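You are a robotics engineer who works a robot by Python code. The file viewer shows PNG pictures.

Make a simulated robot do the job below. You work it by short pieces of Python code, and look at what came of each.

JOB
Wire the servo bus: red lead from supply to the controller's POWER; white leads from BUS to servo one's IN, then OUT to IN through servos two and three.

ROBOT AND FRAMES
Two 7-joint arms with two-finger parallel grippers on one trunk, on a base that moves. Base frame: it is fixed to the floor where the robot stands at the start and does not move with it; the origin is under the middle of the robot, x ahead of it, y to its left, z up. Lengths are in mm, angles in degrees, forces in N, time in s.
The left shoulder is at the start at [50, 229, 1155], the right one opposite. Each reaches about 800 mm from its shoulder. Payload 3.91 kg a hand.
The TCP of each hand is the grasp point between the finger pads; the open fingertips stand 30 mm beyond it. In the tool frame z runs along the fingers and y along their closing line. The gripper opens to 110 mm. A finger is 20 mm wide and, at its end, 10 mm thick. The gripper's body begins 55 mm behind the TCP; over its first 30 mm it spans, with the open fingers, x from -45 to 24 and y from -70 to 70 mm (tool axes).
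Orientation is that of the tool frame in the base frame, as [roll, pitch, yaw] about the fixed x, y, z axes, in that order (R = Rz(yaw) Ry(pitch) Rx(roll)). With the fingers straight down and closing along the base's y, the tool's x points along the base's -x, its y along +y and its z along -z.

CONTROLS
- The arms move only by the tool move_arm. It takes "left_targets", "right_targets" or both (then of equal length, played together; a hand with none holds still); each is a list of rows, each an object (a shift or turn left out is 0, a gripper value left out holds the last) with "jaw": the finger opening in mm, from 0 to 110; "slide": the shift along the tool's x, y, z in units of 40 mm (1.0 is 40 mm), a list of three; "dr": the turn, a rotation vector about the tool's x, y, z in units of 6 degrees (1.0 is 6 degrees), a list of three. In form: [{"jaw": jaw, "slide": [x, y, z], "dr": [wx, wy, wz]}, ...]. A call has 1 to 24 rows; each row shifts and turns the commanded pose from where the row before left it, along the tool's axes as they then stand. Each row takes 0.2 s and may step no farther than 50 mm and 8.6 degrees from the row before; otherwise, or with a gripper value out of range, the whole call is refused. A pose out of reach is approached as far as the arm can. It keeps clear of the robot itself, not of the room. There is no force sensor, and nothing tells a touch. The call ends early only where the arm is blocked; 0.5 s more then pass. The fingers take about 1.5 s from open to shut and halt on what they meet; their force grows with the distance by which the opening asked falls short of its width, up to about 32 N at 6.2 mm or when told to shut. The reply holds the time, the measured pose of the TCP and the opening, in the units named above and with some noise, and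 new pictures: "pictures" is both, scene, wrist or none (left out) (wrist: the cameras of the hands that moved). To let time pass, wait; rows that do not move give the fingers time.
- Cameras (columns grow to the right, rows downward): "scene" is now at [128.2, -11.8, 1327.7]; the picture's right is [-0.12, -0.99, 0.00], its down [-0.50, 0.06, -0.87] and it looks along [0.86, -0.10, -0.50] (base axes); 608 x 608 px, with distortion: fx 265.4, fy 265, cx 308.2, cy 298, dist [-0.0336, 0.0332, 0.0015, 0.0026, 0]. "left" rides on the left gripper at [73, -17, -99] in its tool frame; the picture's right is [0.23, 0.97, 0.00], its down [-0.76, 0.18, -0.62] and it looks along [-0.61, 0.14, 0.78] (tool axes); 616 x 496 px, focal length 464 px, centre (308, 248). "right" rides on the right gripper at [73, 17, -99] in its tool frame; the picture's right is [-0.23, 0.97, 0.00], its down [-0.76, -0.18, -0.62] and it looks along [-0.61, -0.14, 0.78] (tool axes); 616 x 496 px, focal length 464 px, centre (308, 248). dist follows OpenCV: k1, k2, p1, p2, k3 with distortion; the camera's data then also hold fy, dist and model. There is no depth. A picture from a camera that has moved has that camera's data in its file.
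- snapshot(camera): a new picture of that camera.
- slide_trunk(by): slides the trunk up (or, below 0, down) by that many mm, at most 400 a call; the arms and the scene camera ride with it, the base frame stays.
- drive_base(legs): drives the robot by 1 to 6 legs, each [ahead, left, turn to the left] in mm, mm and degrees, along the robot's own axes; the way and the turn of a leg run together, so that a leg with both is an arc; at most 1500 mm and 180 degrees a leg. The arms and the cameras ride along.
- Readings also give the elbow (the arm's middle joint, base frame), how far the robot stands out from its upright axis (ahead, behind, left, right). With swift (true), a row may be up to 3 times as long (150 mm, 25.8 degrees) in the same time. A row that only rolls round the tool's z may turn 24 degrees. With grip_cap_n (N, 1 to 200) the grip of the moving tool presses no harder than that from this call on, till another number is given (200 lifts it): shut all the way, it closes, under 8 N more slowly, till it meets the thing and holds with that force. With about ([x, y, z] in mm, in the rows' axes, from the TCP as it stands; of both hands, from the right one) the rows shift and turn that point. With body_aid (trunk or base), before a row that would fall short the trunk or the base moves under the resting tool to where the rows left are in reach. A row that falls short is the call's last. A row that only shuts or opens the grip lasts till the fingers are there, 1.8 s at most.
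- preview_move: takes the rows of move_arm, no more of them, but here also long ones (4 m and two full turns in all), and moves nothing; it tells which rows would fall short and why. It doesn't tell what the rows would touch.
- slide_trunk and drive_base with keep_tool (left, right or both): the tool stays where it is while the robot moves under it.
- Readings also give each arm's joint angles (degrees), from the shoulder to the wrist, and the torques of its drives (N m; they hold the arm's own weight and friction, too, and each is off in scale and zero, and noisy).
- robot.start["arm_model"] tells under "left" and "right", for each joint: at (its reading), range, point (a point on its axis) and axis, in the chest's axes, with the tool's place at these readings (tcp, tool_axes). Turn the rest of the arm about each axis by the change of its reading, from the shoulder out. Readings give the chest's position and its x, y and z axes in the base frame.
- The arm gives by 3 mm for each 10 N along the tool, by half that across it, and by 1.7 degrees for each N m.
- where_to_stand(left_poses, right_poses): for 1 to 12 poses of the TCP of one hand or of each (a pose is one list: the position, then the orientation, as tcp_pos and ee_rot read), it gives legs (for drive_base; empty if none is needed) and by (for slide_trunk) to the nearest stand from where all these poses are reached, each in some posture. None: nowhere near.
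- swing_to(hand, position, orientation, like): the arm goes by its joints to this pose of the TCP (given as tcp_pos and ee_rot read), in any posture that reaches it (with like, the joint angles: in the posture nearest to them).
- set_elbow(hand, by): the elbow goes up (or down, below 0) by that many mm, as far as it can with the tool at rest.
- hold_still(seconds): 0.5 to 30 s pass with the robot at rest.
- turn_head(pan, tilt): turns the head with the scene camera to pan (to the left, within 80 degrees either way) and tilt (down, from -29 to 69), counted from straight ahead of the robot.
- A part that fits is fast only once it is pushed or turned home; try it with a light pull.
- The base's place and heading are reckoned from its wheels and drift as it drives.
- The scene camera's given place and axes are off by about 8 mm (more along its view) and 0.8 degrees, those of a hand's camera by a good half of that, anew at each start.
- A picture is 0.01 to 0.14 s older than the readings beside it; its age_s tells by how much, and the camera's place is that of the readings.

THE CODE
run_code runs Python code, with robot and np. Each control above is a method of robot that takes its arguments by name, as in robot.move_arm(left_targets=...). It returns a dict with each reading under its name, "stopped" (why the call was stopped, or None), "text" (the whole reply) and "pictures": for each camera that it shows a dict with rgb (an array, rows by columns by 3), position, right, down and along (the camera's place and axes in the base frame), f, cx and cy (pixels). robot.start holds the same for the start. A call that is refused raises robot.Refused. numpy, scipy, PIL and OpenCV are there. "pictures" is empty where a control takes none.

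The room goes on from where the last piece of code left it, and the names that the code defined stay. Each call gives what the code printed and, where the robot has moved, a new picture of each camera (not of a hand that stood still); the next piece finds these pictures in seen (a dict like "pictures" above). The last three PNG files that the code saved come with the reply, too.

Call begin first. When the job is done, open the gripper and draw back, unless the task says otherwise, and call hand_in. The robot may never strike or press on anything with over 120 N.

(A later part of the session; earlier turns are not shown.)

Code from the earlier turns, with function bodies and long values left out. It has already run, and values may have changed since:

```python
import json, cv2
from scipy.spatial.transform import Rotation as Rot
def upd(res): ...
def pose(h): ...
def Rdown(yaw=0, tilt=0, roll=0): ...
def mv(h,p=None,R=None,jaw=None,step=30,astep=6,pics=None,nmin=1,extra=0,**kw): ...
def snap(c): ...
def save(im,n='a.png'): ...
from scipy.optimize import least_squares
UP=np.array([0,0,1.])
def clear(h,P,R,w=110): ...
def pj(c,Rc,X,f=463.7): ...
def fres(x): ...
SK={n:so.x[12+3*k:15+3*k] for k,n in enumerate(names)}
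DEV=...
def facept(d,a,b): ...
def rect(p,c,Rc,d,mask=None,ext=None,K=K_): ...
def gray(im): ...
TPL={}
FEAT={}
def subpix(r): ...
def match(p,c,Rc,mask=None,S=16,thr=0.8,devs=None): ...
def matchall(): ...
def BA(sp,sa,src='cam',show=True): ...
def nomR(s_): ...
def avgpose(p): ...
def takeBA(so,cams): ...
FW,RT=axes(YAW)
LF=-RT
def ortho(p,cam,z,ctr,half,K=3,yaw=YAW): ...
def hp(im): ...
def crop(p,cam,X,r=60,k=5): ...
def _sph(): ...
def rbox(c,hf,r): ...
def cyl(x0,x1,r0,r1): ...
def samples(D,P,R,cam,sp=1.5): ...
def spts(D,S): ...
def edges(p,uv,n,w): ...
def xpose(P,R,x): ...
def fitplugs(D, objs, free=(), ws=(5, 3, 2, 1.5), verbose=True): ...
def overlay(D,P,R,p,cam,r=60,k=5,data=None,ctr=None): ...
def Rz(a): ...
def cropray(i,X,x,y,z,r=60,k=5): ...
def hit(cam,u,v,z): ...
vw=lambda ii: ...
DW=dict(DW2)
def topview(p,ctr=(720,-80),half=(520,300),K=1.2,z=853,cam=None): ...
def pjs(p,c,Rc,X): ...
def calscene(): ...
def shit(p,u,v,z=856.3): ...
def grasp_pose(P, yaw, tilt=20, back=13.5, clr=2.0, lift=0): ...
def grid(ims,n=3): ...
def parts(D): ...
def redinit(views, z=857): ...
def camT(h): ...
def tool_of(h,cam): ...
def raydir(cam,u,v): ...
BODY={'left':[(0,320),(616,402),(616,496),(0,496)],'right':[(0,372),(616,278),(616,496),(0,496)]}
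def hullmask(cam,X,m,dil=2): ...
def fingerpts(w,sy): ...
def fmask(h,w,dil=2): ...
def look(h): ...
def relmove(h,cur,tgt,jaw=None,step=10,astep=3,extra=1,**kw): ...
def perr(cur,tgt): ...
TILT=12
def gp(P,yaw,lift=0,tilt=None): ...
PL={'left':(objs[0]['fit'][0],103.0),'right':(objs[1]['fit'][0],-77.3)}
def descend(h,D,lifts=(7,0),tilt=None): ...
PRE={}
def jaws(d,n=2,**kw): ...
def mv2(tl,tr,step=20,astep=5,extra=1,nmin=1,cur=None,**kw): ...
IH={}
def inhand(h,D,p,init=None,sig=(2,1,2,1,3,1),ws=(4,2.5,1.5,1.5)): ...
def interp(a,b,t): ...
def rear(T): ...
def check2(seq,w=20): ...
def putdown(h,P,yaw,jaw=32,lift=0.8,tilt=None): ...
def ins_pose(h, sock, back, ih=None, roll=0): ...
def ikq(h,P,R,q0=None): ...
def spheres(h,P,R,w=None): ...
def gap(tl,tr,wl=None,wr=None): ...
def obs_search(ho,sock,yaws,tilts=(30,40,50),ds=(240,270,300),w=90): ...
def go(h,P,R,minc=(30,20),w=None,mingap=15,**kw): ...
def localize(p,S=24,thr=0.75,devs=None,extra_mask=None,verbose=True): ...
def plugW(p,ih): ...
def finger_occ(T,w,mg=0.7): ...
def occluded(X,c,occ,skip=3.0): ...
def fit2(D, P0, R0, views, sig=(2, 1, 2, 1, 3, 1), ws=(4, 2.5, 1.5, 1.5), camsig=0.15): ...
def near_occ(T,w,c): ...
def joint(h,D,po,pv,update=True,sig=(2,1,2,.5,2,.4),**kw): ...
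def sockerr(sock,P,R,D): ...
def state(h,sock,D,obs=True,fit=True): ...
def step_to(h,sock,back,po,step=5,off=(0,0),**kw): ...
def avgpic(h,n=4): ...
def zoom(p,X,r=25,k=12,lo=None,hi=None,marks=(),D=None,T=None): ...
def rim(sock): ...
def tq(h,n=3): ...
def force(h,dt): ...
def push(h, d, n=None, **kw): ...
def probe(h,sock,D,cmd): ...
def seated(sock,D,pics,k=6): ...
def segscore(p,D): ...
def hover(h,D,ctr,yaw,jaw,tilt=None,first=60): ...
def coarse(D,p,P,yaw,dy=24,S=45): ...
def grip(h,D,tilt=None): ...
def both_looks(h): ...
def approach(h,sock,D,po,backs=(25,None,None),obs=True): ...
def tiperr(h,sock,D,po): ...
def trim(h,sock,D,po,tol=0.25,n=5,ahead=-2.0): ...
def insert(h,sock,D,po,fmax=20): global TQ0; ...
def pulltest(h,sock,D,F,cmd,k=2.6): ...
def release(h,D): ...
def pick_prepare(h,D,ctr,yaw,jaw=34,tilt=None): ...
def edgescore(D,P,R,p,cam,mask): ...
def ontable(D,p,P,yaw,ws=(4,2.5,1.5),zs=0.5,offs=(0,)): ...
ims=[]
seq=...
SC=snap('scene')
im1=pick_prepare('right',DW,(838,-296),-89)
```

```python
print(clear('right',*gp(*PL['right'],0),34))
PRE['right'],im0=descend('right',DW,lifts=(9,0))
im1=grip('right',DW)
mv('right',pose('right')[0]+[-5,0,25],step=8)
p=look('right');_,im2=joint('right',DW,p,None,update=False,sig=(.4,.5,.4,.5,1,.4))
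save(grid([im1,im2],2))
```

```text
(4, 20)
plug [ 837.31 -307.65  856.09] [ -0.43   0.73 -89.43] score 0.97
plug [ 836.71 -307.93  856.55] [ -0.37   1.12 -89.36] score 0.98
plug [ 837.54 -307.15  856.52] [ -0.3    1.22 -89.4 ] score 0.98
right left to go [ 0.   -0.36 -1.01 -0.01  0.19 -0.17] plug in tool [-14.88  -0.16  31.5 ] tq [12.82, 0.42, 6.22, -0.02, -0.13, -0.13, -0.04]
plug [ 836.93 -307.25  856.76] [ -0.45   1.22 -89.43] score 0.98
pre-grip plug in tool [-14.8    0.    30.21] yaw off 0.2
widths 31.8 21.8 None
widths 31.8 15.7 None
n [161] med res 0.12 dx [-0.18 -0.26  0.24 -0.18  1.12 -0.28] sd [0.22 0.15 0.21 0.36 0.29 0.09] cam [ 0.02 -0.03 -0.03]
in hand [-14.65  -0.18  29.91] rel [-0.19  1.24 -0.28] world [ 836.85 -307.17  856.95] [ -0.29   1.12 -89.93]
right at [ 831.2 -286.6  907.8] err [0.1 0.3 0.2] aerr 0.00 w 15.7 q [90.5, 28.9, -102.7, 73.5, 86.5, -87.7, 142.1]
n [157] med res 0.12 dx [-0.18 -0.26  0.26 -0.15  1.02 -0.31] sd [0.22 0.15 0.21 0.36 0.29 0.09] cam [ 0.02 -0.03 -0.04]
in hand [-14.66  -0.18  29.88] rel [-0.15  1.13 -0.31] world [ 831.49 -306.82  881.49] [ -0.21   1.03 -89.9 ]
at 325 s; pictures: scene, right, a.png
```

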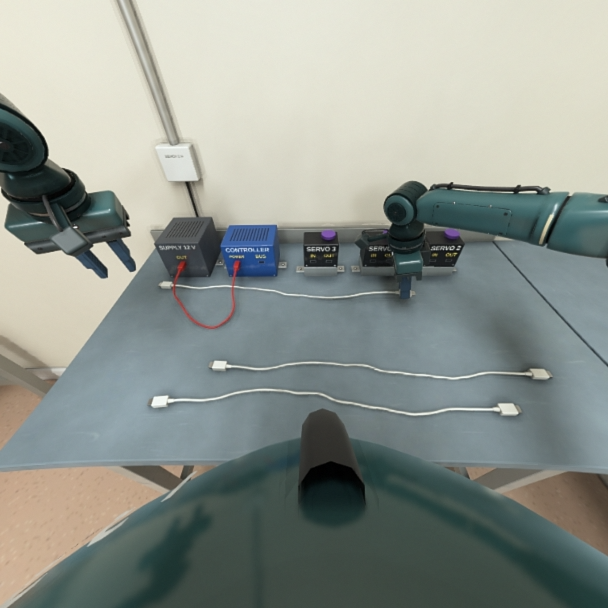

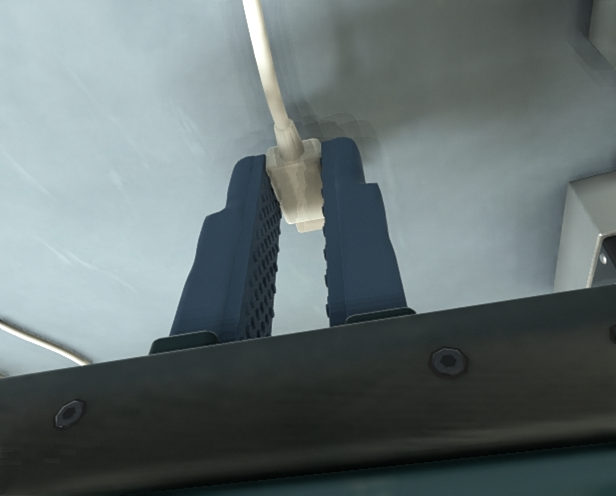

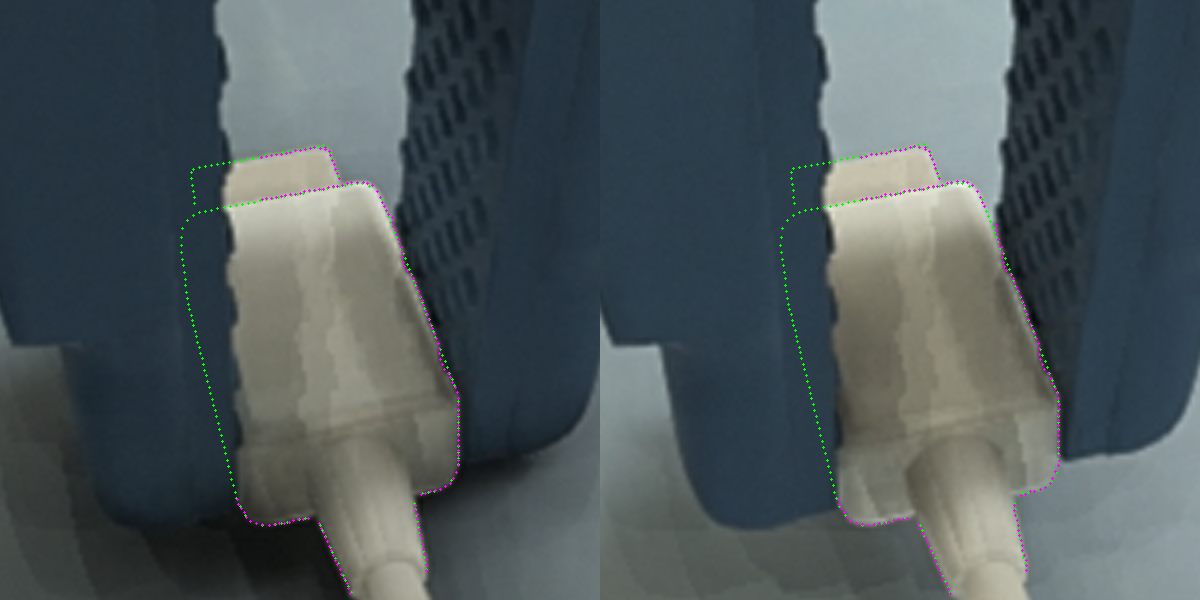

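```python
IH['right']=(np.array([-14.75,-0.15,30.0]),Rdown(0,TILT).T)
ok=go('right',*gp([745,-350],-98,35),step=10,minc=(20,10))
ok=ok and go('right',*gp([735,-480],-96,35),step=10,minc=(20,10))
SC=snap('scene');save(topview(SC))
```

```text
right at [ 745.9 -330.6  917.5] err [-1.99 -1.14 -0.72] aerr 0.26 w 15.7 q [92.0, 44.6, -102.8, 99.2, 85.6, -89.9, 160.5]
right at [ 739.6 -459.1  919.1] err [2.43 0.28 0.88] aerr 0.16 w 15.7 q [93.1, 64.0, -104.1, 102.5, 81.6, -88.1, 142.7]
at 330 s; pictures: scene, right, a.png
```

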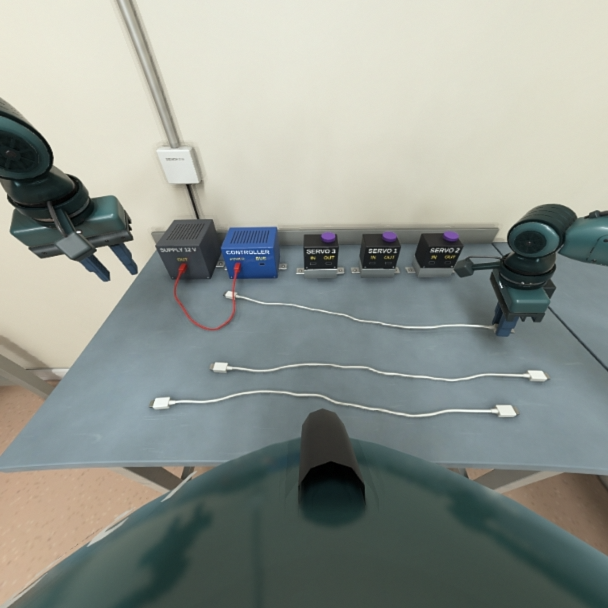

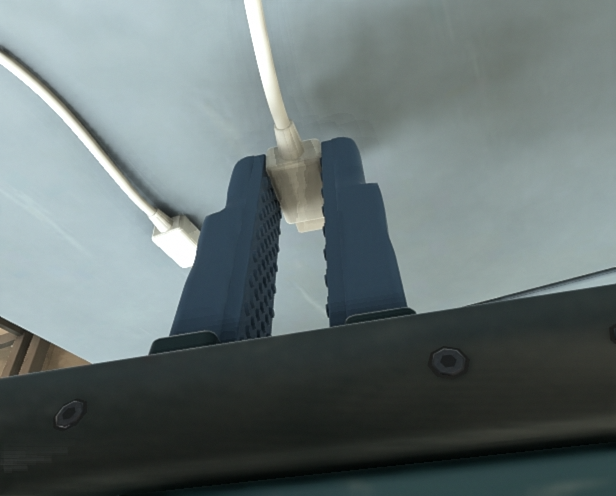

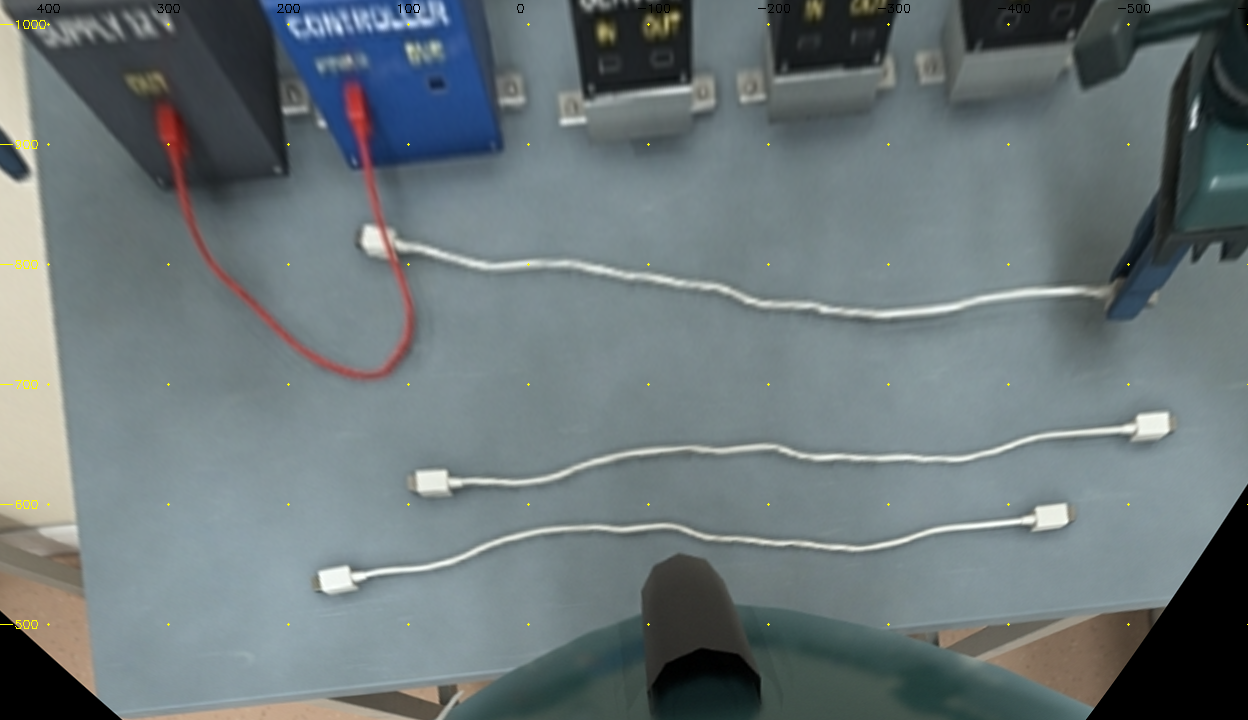

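```python
ok=go('right',*gp([718,-583],-98,35),step=10,minc=(20,10))
SC=snap('scene');save(topview(SC))
print(ikq('left',*gp([800,35],80,0),[95,20,-105,70,90,-80,140]),clear('left',*gp([800,35],80,0),34))
```

```text
right at [ 721.1 -561.8  919.9] err [0.21 0.66 1.68] aerr 0.29 w 15.7 q [92.8, 77.6, -102.4, 100.5, 79.2, -88.1, 129.3]
(array([  90.56,   12.26, -108.44,   67.53,   88.  ,  -80.69,  128.76]), np.float64(0.0007155541092251821), np.float64(34.31462853100422)) (4, 24)
at 333 s; pictures: scene, right, a.png
```

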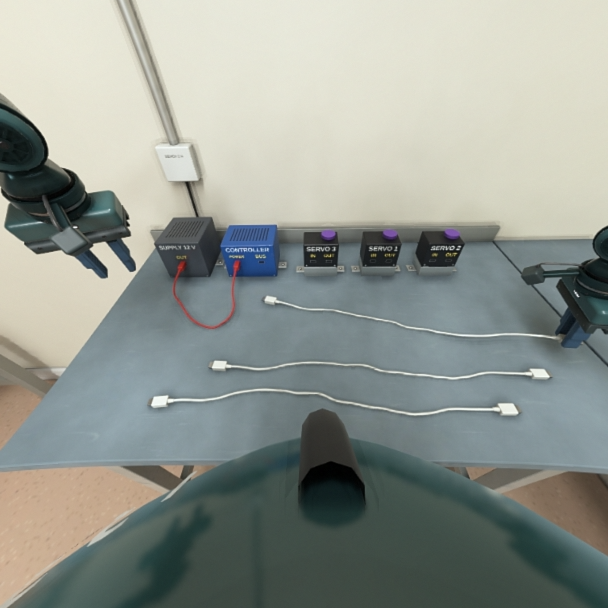

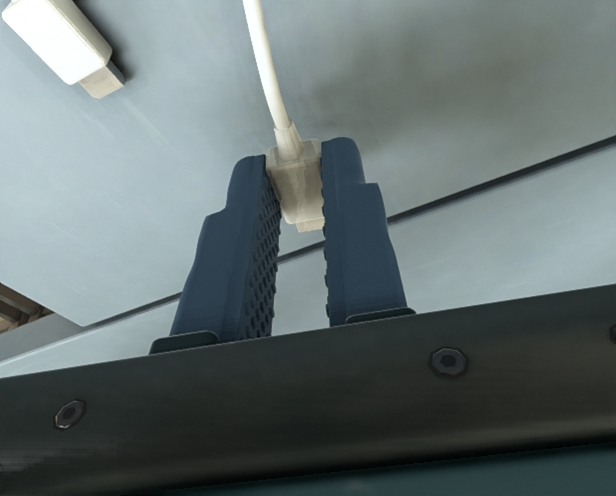

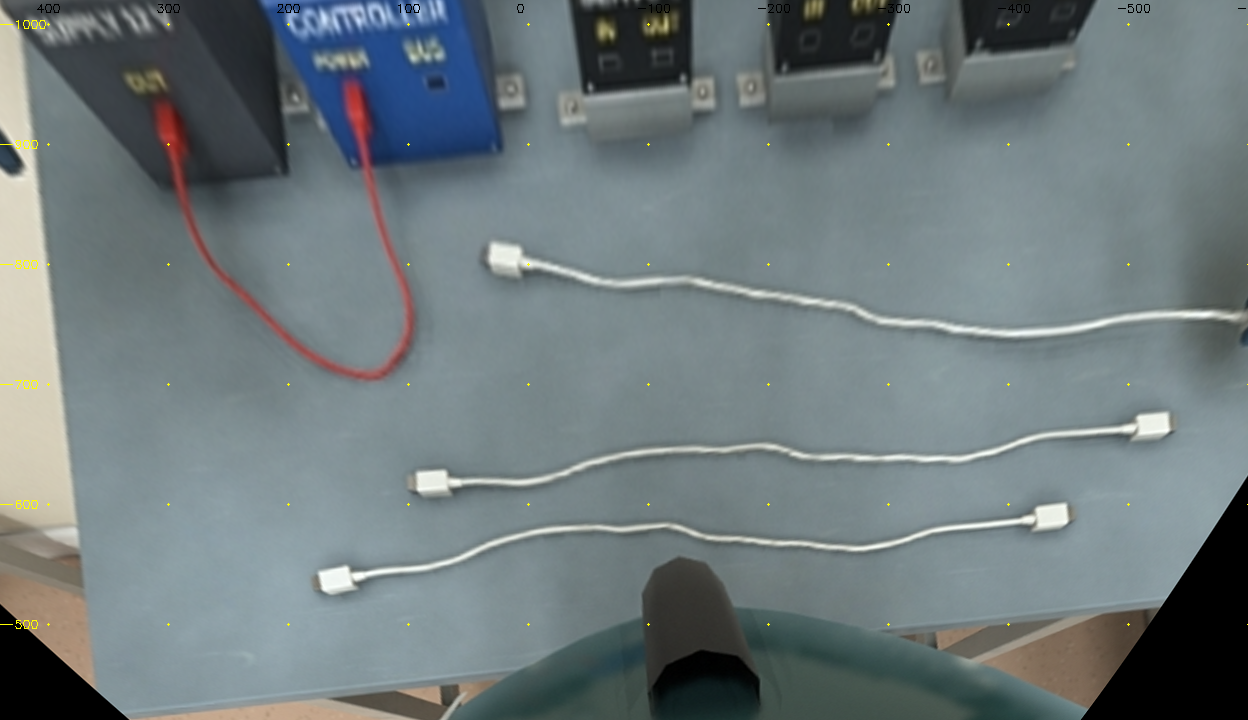

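```python
im1=pick_prepare('left',DW,(802,19),82)
if im1 is not None:
    print(clear('left',*gp(*PL['left'],0),34));save(im1)
```

```text
left at [798.9 -13.  944.9] err [1.46 0.42 1.68] aerr 0.42 w 49.6 q [94.7, 9.0, -103.3, 65.8, 90.0, -88.6, 130.9]
coarse [800.81  30.32 856.38] 80.5 0.79
plug [801.3   29.67 856.82] [-0.1   0.7  80.12] score 0.93
left at [796.6  10.4 903. ] err [-1.15  1.16 -2.22] aerr 0.11 w 33.7 q [91.9, 11.9, -106.8, 67.6, 88.5, -83.0, 128.8]
(4, 24)
at 337 s; pictures: scene, left, a.png
```

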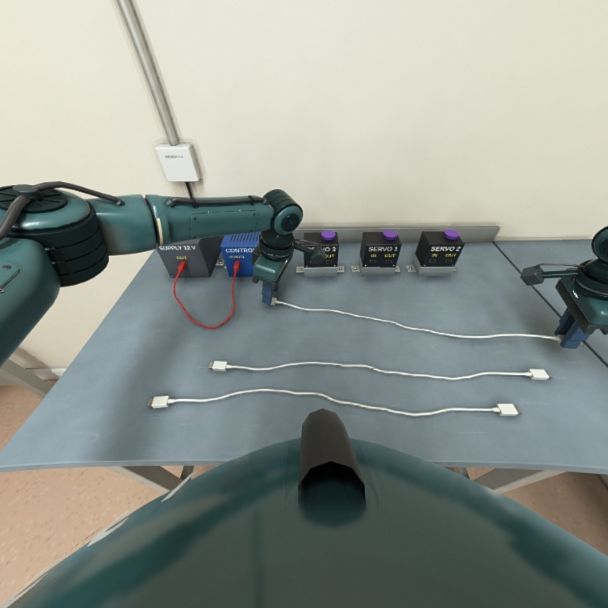

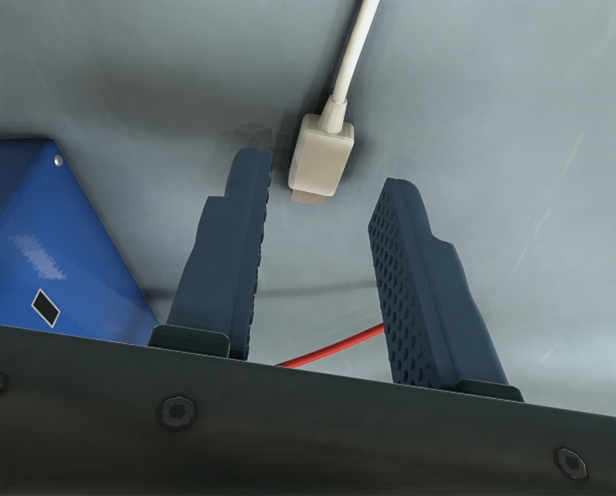

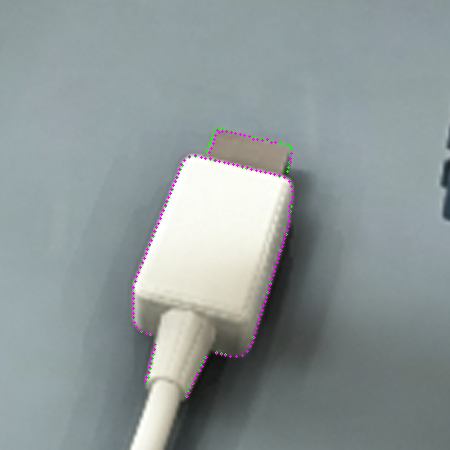

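```python
PRE['left'],im0=descend('left',DW,lifts=(9,0))
im1=grip('left',DW)
mv('left',pose('left')[0]+[-3,-8,30],step=8)
p=look('left');_,im2=joint('left',DW,p,None,update=False,sig=(.4,.5,.4,.5,1,.4))
save(grid([im1,im2],2))
def before(h,sock,back,up=0):
    P,R=ins_pose(h,sock,back);return P+UP*up,R
seq=[(gp([800,10],75,120),gp([750,-510],-80,120)),(gp([820,30],40,150),gp([820,-360],-35,150)),(before('left','bus',55,90),before('right','s1i',55,90)),(before('left','bus',55),before('right','s1i',55))]
check2(seq)
```

```text
plug [800.78  30.81 856.47] [ 0.56  0.96 80.25] score 0.94
plug [801.3   29.84 856.82] [ 0.49  0.97 80.15] score 0.91
plug [800.5   30.35 856.73] [ 0.51  1.01 80.25] score 0.92
left left to go [ 0.74  0.29  0.41  0.13 -0.41 -0.  ] plug in tool [-15.36  -0.85  29.85] tq [15.39, -0.49, 4.21, -0.54, -0.28, 0.03, -0.03]
plug [801.03  30.01 856.08] [ 0.6   1.26 80.3 ] score 0.95
pre-grip plug in tool [-14.13   0.41  30.  ] yaw off 0.1
widths 21.6 15.7 None
widths 15.9 15.7 None
n [143] med res 0.12 dx [ 0.28 -0.17  0.02  0.16  0.45 -0.19] sd [0.24 0.16 0.21 0.36 0.42 0.12] cam [-0.02 -0.04 -0.  ]
in hand [-14.44   0.32  30.05] rel [ 0.16  0.47 -0.19] world [801.06  30.18 856.1 ] [ 0.03  0.45 80.03]
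left at [796.8   3.2 913.7] err [1.3 1.2 1.5] aerr 0.00 w 15.9 q [92.2, 11.5, -105.3, 67.8, 88.2, -84.6, 129.4]
n [151] med res 0.16 dx [ 0.01 -0.28  0.16  0.13  1.07 -0.21] sd [0.23 0.16 0.21 0.36 0.35 0.1 ] cam [-0.03  0.   -0.02]
in hand [-14.18   0.19  29.83] rel [ 0.12  1.09 -0.2 ] world [799.4   22.87 887.12] [ 0.02  1.09 80.  ]
gap 212 span [544, 527, 509, 492, 474, 457] clear [34 25] [ 40 134]
gap 150 span [457, 434, 412, 391, 370, 349] clear [124  68] [124 109]
gap 113 span [349, 335, 320, 306, 293, 279] clear [138  63] [138  64]
gap 113 span [279, 279, 279, 279, 279, 279] clear [48 47] [48 47]
12 every row is in reach
at 343 s; pictures: scene, left, a.png
```

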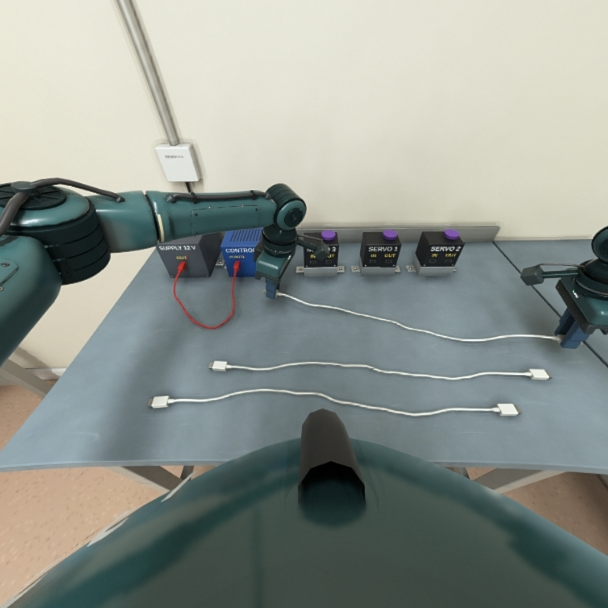

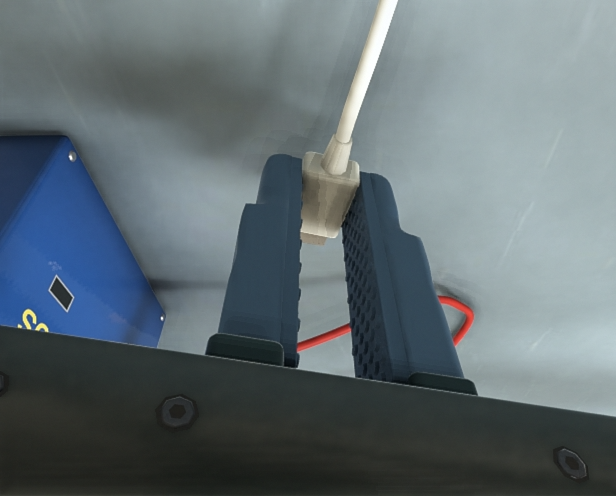

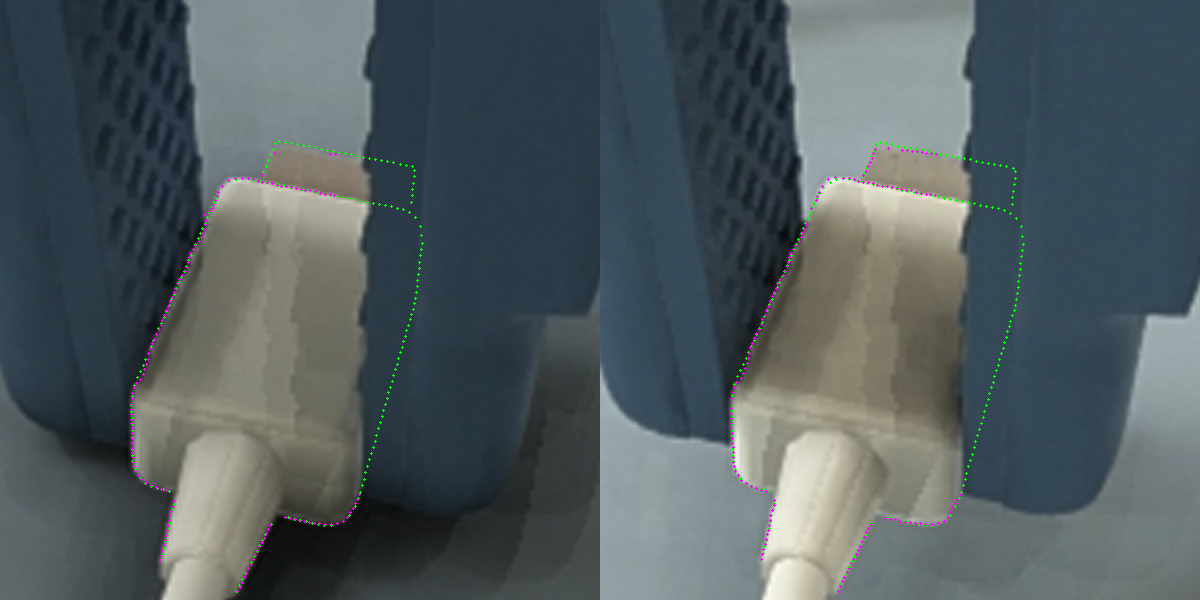

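```python
IH['left']=(np.array([-14.25,0.3,29.9]),Rdown(0,TILT).T)
seq=[(gp([800,10],75,120),gp([750,-510],-80,120)),(gp([820,30],40,150),gp([820,-360],-35,150)),(before('left','bus',50,90),before('right','s1i',50,90)),(before('left','bus',50),before('right','s1i',50))]
for tl,tr in seq:
    if mv2(tl,tr,step=14,astep=4)['stopped']: break
upd(robot.hold_still(seconds=0.5))
pl=look('left');pr=look('right');localize(pl);localize(pr)
ims=[joint(h,DW,p,None,update=False,sig=(.4,.5,.4,.5,1,.4))[1] for h,p in(('left',pl),('right',pr))];save(grid(ims,2))
```

```text
left [ 794.1  -10.8 1003.2] err [ 0.53  0.77  0.02  0.05 -0.21  0.06] w 15.9 [100.7, 11.5, -101.7, 69.8, 93.5, -91.7, 124.5]
right [ 747.2 -490.2 1002.5] err [-0.8   0.62  0.72  0.    0.    0.2 ] w 15.7 [100.1, 69.1, -97.0, 102.8, 83.7, -97.7, 120.3]
left [ 802.2   17.  1033.2] err [ 1.91 -0.33  0.02 -0.26  0.31 -0.1 ] w 15.9 [103.4, 18.5, -99.5, 75.7, 91.1, -87.9, 89.0]
right [ 803.6 -347.7 1033.5] err [-0.59 -0.41 -0.28 -0.    0.   -0.4 ] w 15.7 [102.8, 48.4, -96.1, 95.6, 86.8, -92.4, 88.6]
left [ 819.6   45.  1016.9] err [-0.25  1.92  0.42  0.3  -0.07  0.13] w 15.9 [100.1, 24.6, -97.8, 75.5, 90.9, -80.9, 49.7]
right [ 845.7 -232.5 1018. ] err [ 4.32  1.76 -0.93 -0.24  0.38  0.03] w 15.8 [98.6, 31.2, -94.8, 80.9, 87.8, -82.9, 51.2]
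left [818.6  46.9 928.6] err [ 0.75  0.02 -1.28 -0.19 -0.02  0.23] w 15.9 [93.9, 24.2, -102.8, 75.9, 86.6, -72.6, 51.8]
right [ 850.6 -229.6  928.4] err [-0.58 -1.14 -1.33  0.21 -0.08  0.11] w 15.8 [91.8, 29.9, -99.2, 79.2, 83.5, -74.9, 52.1]
left loc ['supk2'] res 0.00 [ 0.28  0.16  0.48  0.01 -0.01 -0.  ]
right loc ['s3k2', 's2k1'] res 0.01 [ 0.44 -0.13  0.33 -0.02 -0.01  0.01]
n [159] med res 0.11 dx [ 0.21  0.15 -0.26  0.4   1.34  0.44] sd [0.23 0.16 0.21 0.35 0.29 0.1 ] cam [-0.03 -0.02  0.04]
in hand [-14.42   0.46  30.24] rel [0.41 1.34 0.45] world [838.65  49.37 902.43] [0.61 1.36 6.64]
n [158] med res 0.15 dx [-0.16  0.01  0.06 -0.1   1.54 -0.43] sd [0.23 0.16 0.22 0.37 0.32 0.09] cam [ 0.02  0.   -0.01]
in hand [-14.58  -0.14  29.89] rel [-0.1   1.54 -0.43] world [ 872.31 -226.99  901.83] [-0.41  1.75  5.77]
at 353 s; pictures: scene, right, left, a.png
```

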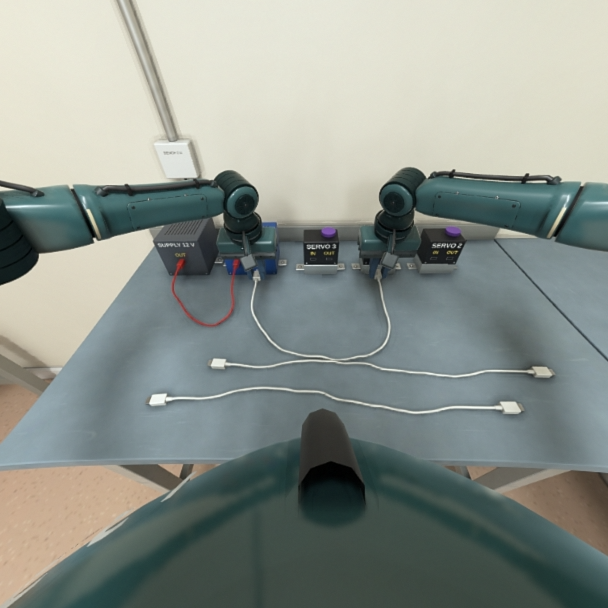

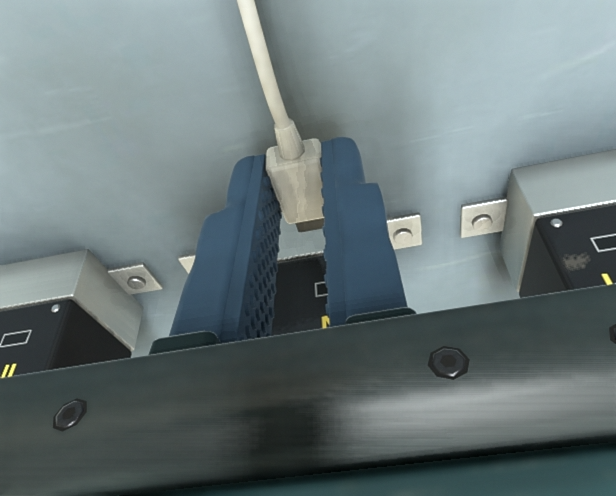

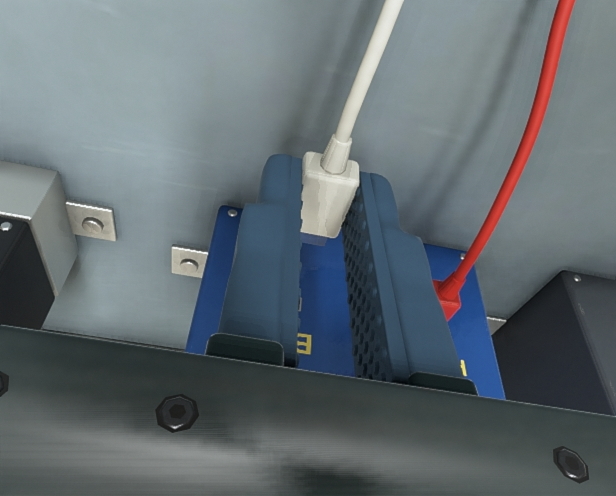

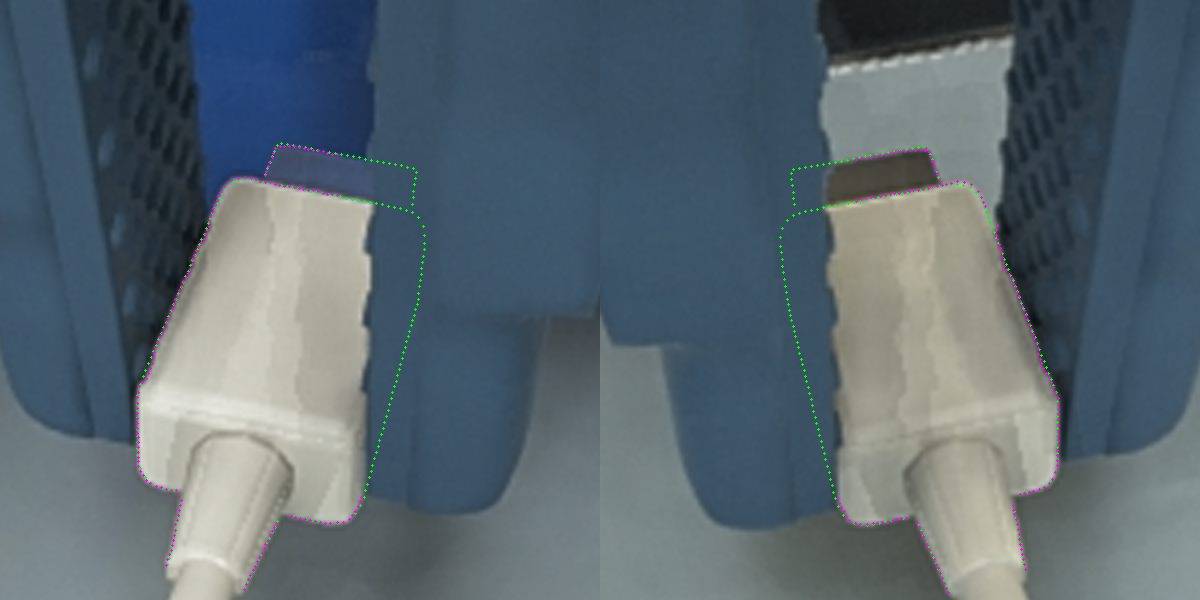

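```python
def fmask(h,w,dil=1):
    m=np.ones((496,616),np.uint8);cv2.fillPoly(m,[np.array(BODY[h],np.int32)],0)
    for sy in(-1,1):
        for prof in(((9.6,-.5,28),(9.6,8,28),(9.6,9.5,22),(9.6,-.5,-55),(9.6,9.5,-55)),((10,0,10),(10,12.5,10),(10,0,-55),(10,12,-55))):
            hullmask(camT(h),np.array([[x*a,sy*(w/2+y),z] for x in(-1,1) for a,y,z in prof]),m,dil)
    return m
def localize(p,S=20,thr=0.75,devs=None,extra_mask=None,verbose=True):
    cam=p['cam0']=p.get('cam0',p['cam']);mask=p['mask'] if extra_mask is None else p['mask']&extra_mask
    for it in range(2):
        m=match(p,*cam,mask,S=S if it==0 else 8,thr=thr,devs=devs)
        if not m: print('no features');p['m']={};return None
        X=np.array([FEAT[k] for k in m]);uv=np.array(list(m.values()));c0,R0=p['cam0']
        cf=lambda x:(c0+x[:3],Rot.from_rotvec(np.radians(x[3:])).as_matrix()@R0)
        so=least_squares(lambda x:np.r_[((pj(*cf(x),X)-uv)/0.2).ravel(),x[:3]/0.7,x[3:]/0.08],np.zeros(6),loss='soft_l1',f_scale=1.5)
        cam=cf(so.x)
    if verbose: print(p['hand'],'loc',[k[0]+k[1] for k in m],'res %.2f'%(0.2*np.sqrt(np.mean(so.fun[:-6]**2))),so.x)
    p['cam']=cam;p['tool']=tool_of(p['hand'],cam);p['m']=m;return cam
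for n in DEV:
    for k in('k1','k2'):
        if TPL[n,k].shape[0]==29: TPL[n,k]=TPL[n,k][3:-3,3:-3].copy()
pl=look('left');pr=look('right');localize(pl);localize(pr)
def showmask(p):
    im=p['rgb'].copy();cs,_=cv2.findContours(p['mask'],cv2.RETR_LIST,cv2.CHAIN_APPROX_NONE);cv2.drawContours(im,cs,-1,(255,255,0),1)
    for uv in p.get('m',{}).values(): cv2.circle(im,tuple(int(round(a)) for a in uv),7,(0,255,0),1)
    return im[::-1,::-1]
save(grid([showmask(pl),showmask(pr)],2))
```

```text
left loc ['supk2', 'conk1', 'conk2'] res 0.14 [ 0.53  0.71  0.28 -0.01 -0.03 -0.01]
right loc ['s3k2', 's2k1'] res 0.01 [ 0.42 -0.11  0.31 -0.02 -0.02  0.01]
at 353 s; pictures: a.png
```

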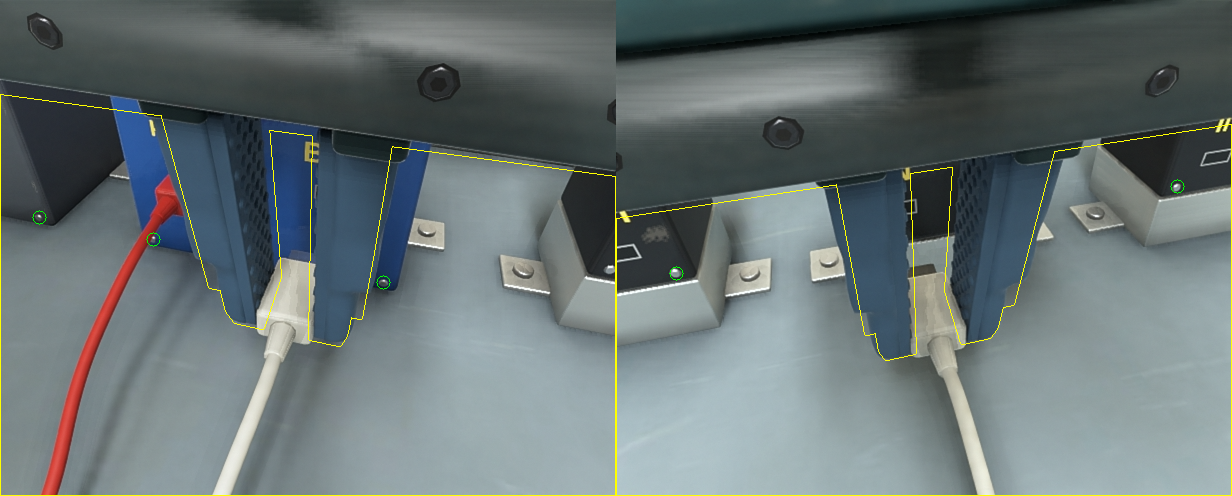

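```python
IH['left']=(np.array([-14.3,0.35,30.0]),Rdown(0,TILT).T)
po,im=approach('left','bus',DW,pl,backs=(22,None,None),obs=False)
save(grid([im,zoom(po,SK['bus']-FW*6,r=37,k=8),showmask(po)],2))
```

```text
left loc ['conk1', 'conk2'] res 0.03 [ 0.16  0.53  0.43  0.05 -0.01 -0.01]
   gap(body) 21.82 | tip: ahead -13.81 left 0.61 up -1.87 | roll -0.29 pitch 0.04 yaw 0.35
left loc ['conk1', 'conk2'] res 0.03 [ 0.1   0.17  1.14  0.01 -0.02  0.02]
   gap(body) 11.02 | tip: ahead -3.02 left -0.33 up 0.59 | roll 0.42 pitch 0.08 yaw -0.33
left loc ['conk1', 'conk2'] res 0.05 [-0.14 -0.12  0.84  0.04 -0.01 -0.03]
   gap(body) 10.51 | tip: ahead -2.51 left 0.58 up -0.04 | roll -0.12 pitch 0.07 yaw 0.20
at 356 s; pictures: scene, left, a.png
```

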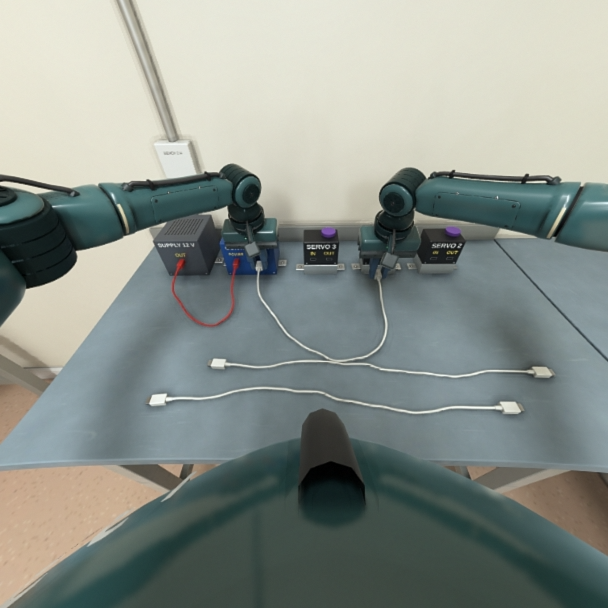

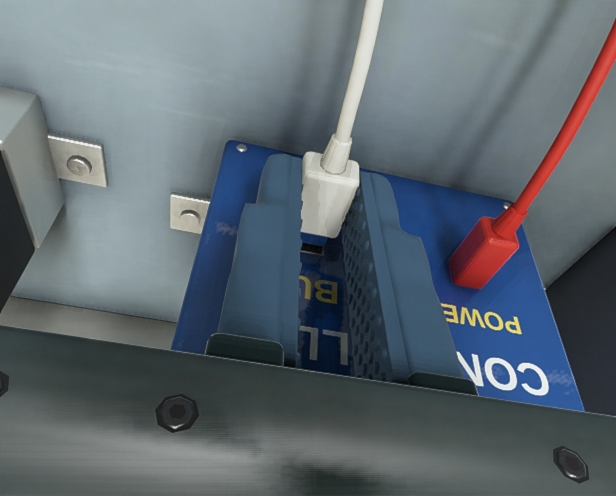

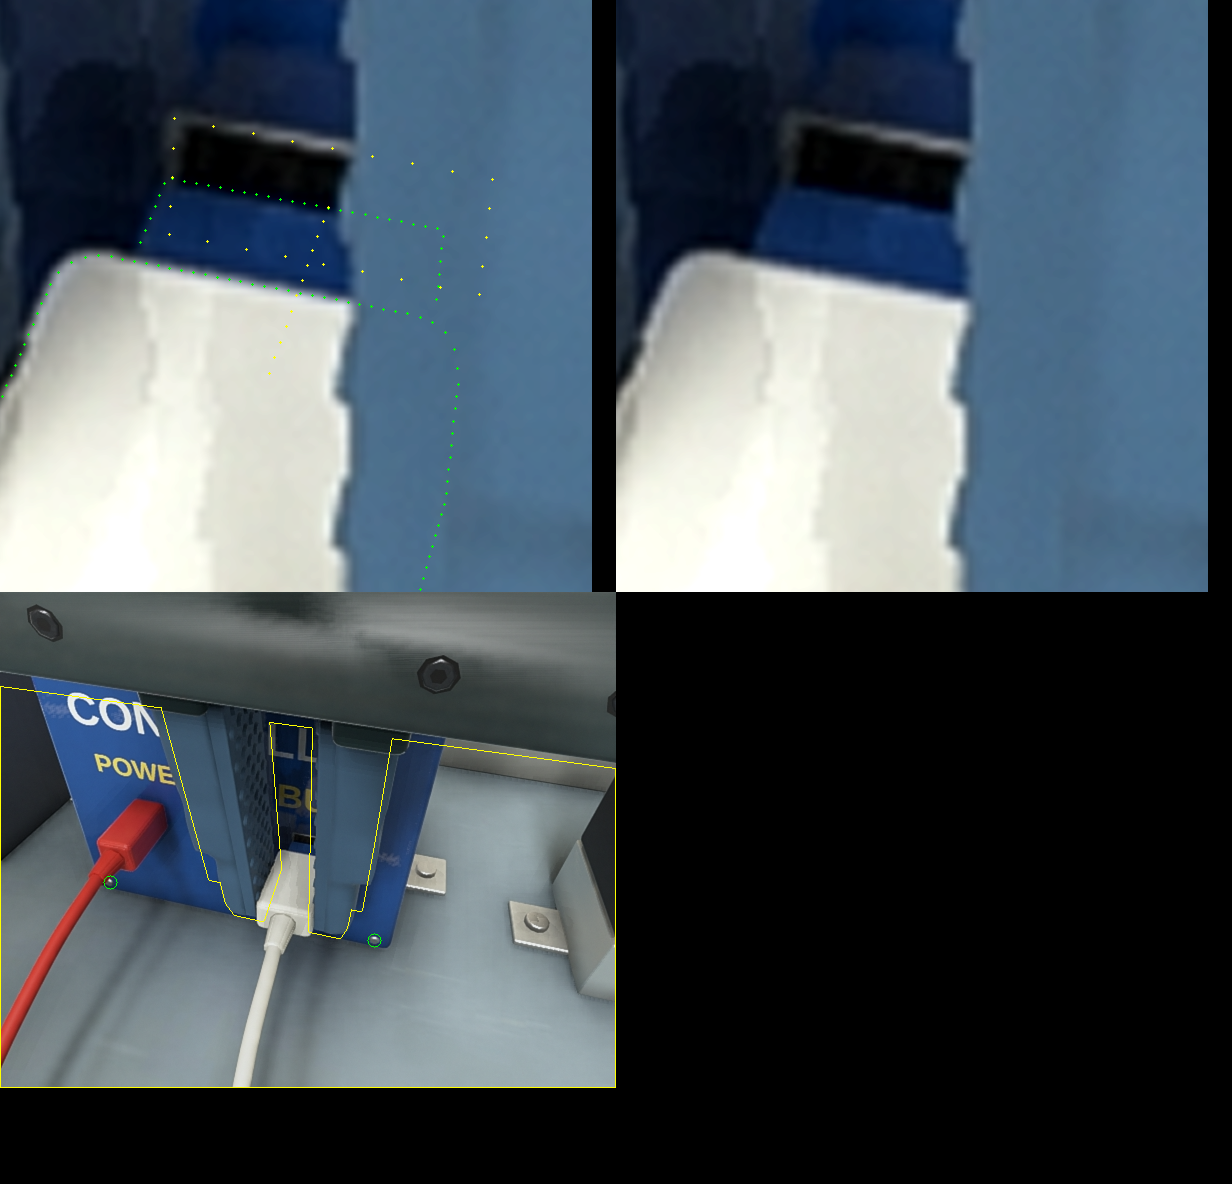

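```python
def trim(h,sock,D,po,tol=0.4,n=6,ahead=-1.8):
    for i in range(n):
        e=tiperr(h,sock,D,po)
        if np.hypot(e[1],e[2])<tol: break
        push(h,FW*np.clip(ahead-e[0],-2,0.3)-0.55*(LF*e[1]+UP*e[2]),n=1);po=look(h);localize(po,verbose=False);print('  trim',sockerr(sock,*plugW(po,IH[h]),D))
    return po
po=trim('left','bus',DW,po)
po,g,F,cmd=insert('left','bus',DW,po)
```

```text
trim gap(body) 10.54 | tip: ahead -2.53 left 0.85 up 0.21 | roll -0.10 pitch 0.07 yaw 0.19
  trim gap(body) 10.41 | tip: ahead -2.41 left -0.11 up 0.10 | roll -0.06 pitch 0.09 yaw 0.19
cmd 8.4 gap(body) 9.07 | tip: ahead -1.06 left -0.12 up 0.99 | roll -0.03 pitch 0.12 yaw 0.18 nf 2 F [ 1.34 -0.11 -0.21]
cmd 6.4 gap(body) 6.77 | tip: ahead 1.24 left -0.21 up 0.37 | roll 0.08 pitch 0.24 yaw 0.35 nf 3 F [ 4.47 -1.43 -0.82]
cmd 4.4 gap(body) 5.91 | tip: ahead 2.10 left -0.30 up 0.44 | roll 0.02 pitch 0.52 yaw 0.30 nf 3 F [ 7.28 -0.36 -0.99]
cmd 2.4 gap(body) 5.16 | tip: ahead 2.85 left -0.33 up 0.44 | roll 0.08 pitch 0.59 yaw 0.26 nf 3 F [10.28  0.09 -1.42]
cmd 0.4 gap(body) 4.07 | tip: ahead 3.94 left -0.35 up 0.39 | roll -0.01 pitch 0.78 yaw 0.28 nf 2 F [14.08 -0.16 -3.26]
cmd -1.6 gap(body) 0.74 | tip: ahead 7.27 left -0.29 up 0.37 | roll -0.12 pitch 0.59 yaw 0.25 nf 3 F [10.67 -0.09 -2.76]
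cmd -3.6 gap(body) 0.05 | tip: ahead 7.96 left -0.29 up 0.30 | roll 0.04 pitch 0.82 yaw 0.18 nf 3 F [15.01 -0.89 -3.54]
at 373 s; pictures: scene, left
```

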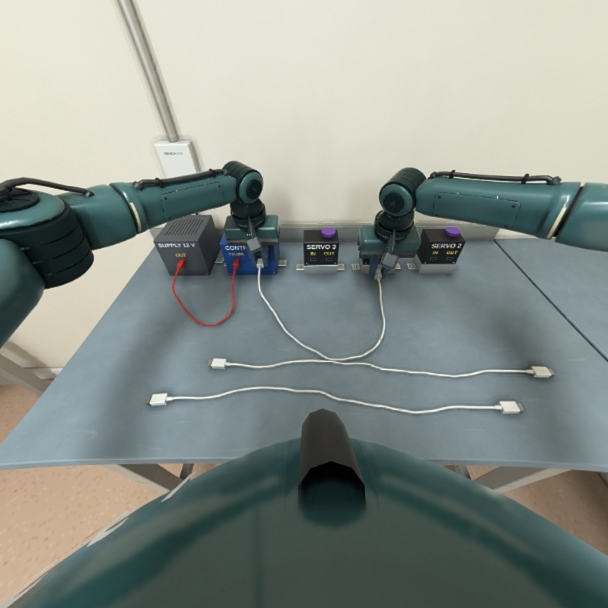

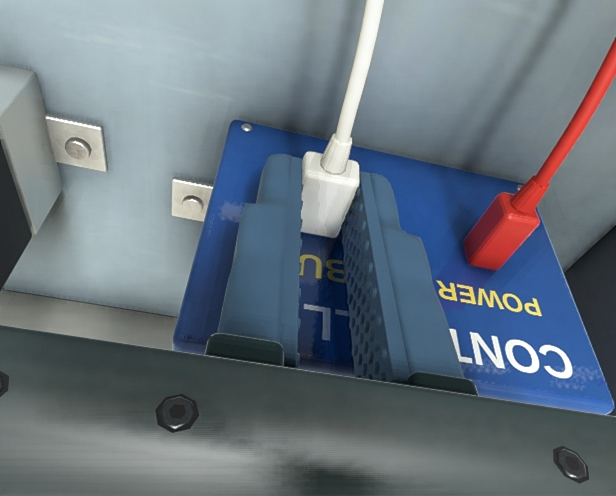

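```python
def finish(h,sock,D,cmd,other=False):
    push(h,FW*1.5);cmd-=1.5;po,g,F=probe(h,sock,D,cmd)
    po,g,F,cmd=pulltest(h,sock,D,F,cmd)
    if g<0.5:
        release(h,D);return seated(sock,D,[look(h)]+([look('left' if h=='right' else 'right')] if other else []))
    print('NOT SEATED')
im=finish('left','bus',DW,cmd)
if im is not None: save(im)
```

```text
cmd -5.1 gap(body) 0.03 | tip: ahead 7.98 left -0.32 up 0.32 | roll 0.06 pitch 1.00 yaw 0.14 nf 3 F [17.68 -0.65 -3.85]
cmd 0.6 gap(body) 0.09 | tip: ahead 7.92 left -0.32 up 0.38 | roll -0.06 pitch 0.10 yaw 0.17 nf 4 F [ 3.6  -0.28 -1.75]
cmd 3.1 gap(body) 0.11 | tip: ahead 7.90 left -0.34 up 0.46 | roll -0.11 pitch -0.30 yaw 0.21 nf 4 F [-5.97  0.15  0.83]
cmd 2.0 gap(body) 0.09 | tip: ahead 7.92 left -0.33 up 0.41 | roll -0.04 pitch -0.10 yaw 0.31 nf 4 F [-3.15 -0.13  0.1 ]
cmd -3.0 gap(body) 0.02 | tip: ahead 7.99 left -0.30 up 0.30 | roll 0.08 pitch 0.65 yaw 0.18 nf 3 F [11.22 -0.67 -1.88]
cmd 0.7 gap(body) 0.09 | tip: ahead 7.92 left -0.33 up 0.38 | roll 0.11 pitch 0.08 yaw 0.30 nf 4 F [ 3.11 -2.1  -2.2 ]
cmd 1.3 gap(body) 0.07 | tip: ahead 7.94 left -0.29 up 0.37 | roll 0.06 pitch -0.04 yaw 0.27 nf 4 F [-0.06 -3.05 -2.22]
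widths 28.7 15.7 None
left loc ['supk2', 'conk2', 's3k1'] res 0.04 [ 0.83  0.48  0.45  0.   -0.05 -0.01]
n [176] med res 0.06 dx [ 0.18 -0.21  0.18 -0.09  0.58  0.21] sd [0.31 0.15 0.27 0.5  0.58 0.13] cam [-0.    0.02 -0.02]
bus gap(body) -0.18 | tip: ahead 8.19 left -0.18 up 0.10 | roll -0.09 pitch 0.58 yaw 0.21
at 390 s; pictures: scene, left, a.png
```

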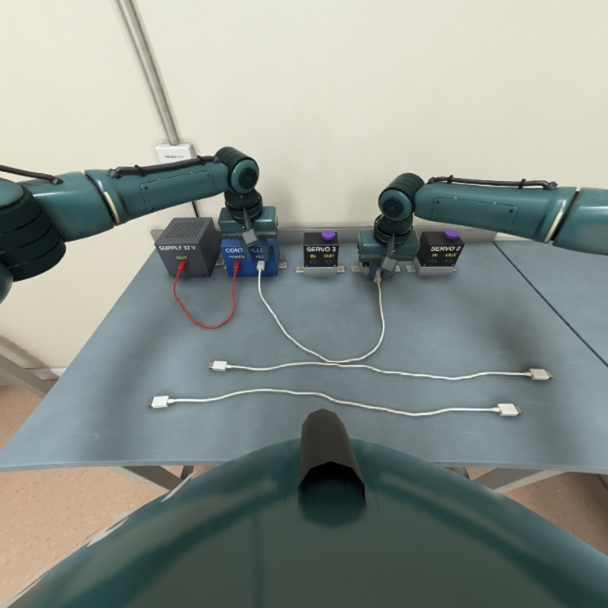

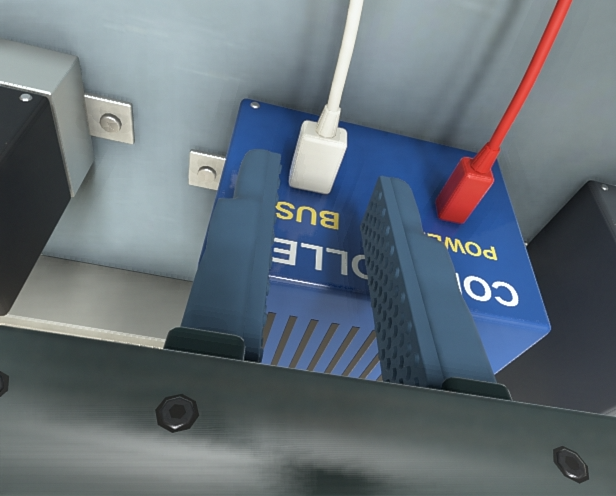

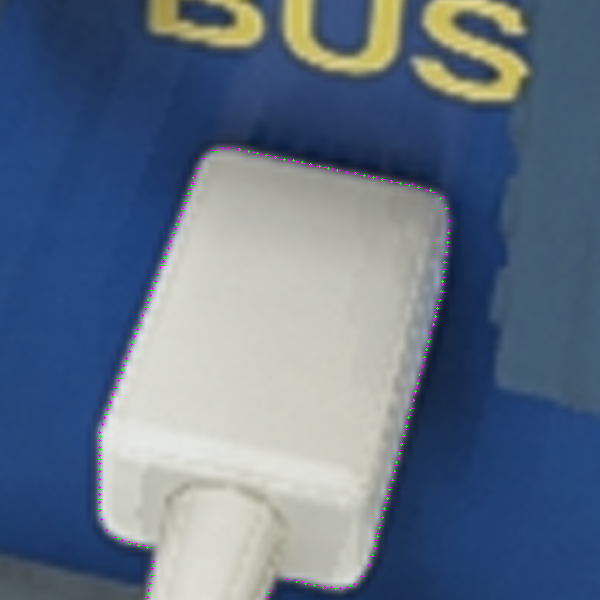

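```python
go('left',[790,90,1040],Rdown(7,15),minc=(30,10))
go('left',[680,200,1080],Rdown(10,15))
IH['right']=(np.array([-14.65,-0.12,30.0]),Rdown(0,TILT).T)
pr=look('right');localize(pr)
po,im=approach('right','s1i',DW,pr,backs=(22,None,None),obs=False)
save(grid([im,zoom(po,SK['s1i']-FW*6,r=37,k=8),showmask(po)],2))
```

```text
left at [ 791.    90.5 1042.1] err [1.  0.5 2.1] aerr 0.12 w 28.7 q [104.6, 34.9, -98.6, 87.1, 90.0, -81.2, 51.8]
left at [ 681.   200.8 1077.9] err [ 1.   0.8 -2.1] aerr 0.35 w 28.7 q [111.2, 62.5, -96.2, 109.4, 92.0, -88.7, 49.0]
right loc ['s3k2', 's2k1'] res 0.02 [-0.07 -0.53 -0.15  0.01  0.01 -0.04]
right loc ['s3k2', 's1k2', 's2k1'] res 0.07 [-0.53 -0.29 -0.05 -0.01  0.01  0.04]
   gap(body) 21.30 | tip: ahead -13.29 left -0.31 up -0.17 | roll 0.27 pitch 0.31 yaw -0.09
right loc ['s3k2', 's1k2'] res 0.02 [ 0.56  0.23 -0.47 -0.   -0.    0.01]
   gap(body) 11.68 | tip: ahead -3.67 left -0.12 up -0.10 | roll -0.22 pitch -0.26 yaw -0.12
right loc ['s3k2', 's1k2'] res 0.02 [-0.77 -0.46  0.26 -0.03  0.01  0.01]
   gap(body) 10.56 | tip: ahead -2.56 left -0.04 up 0.27 | roll -0.03 pitch 0.13 yaw -0.14
at 396 s; pictures: scene, right, left, a.png
```

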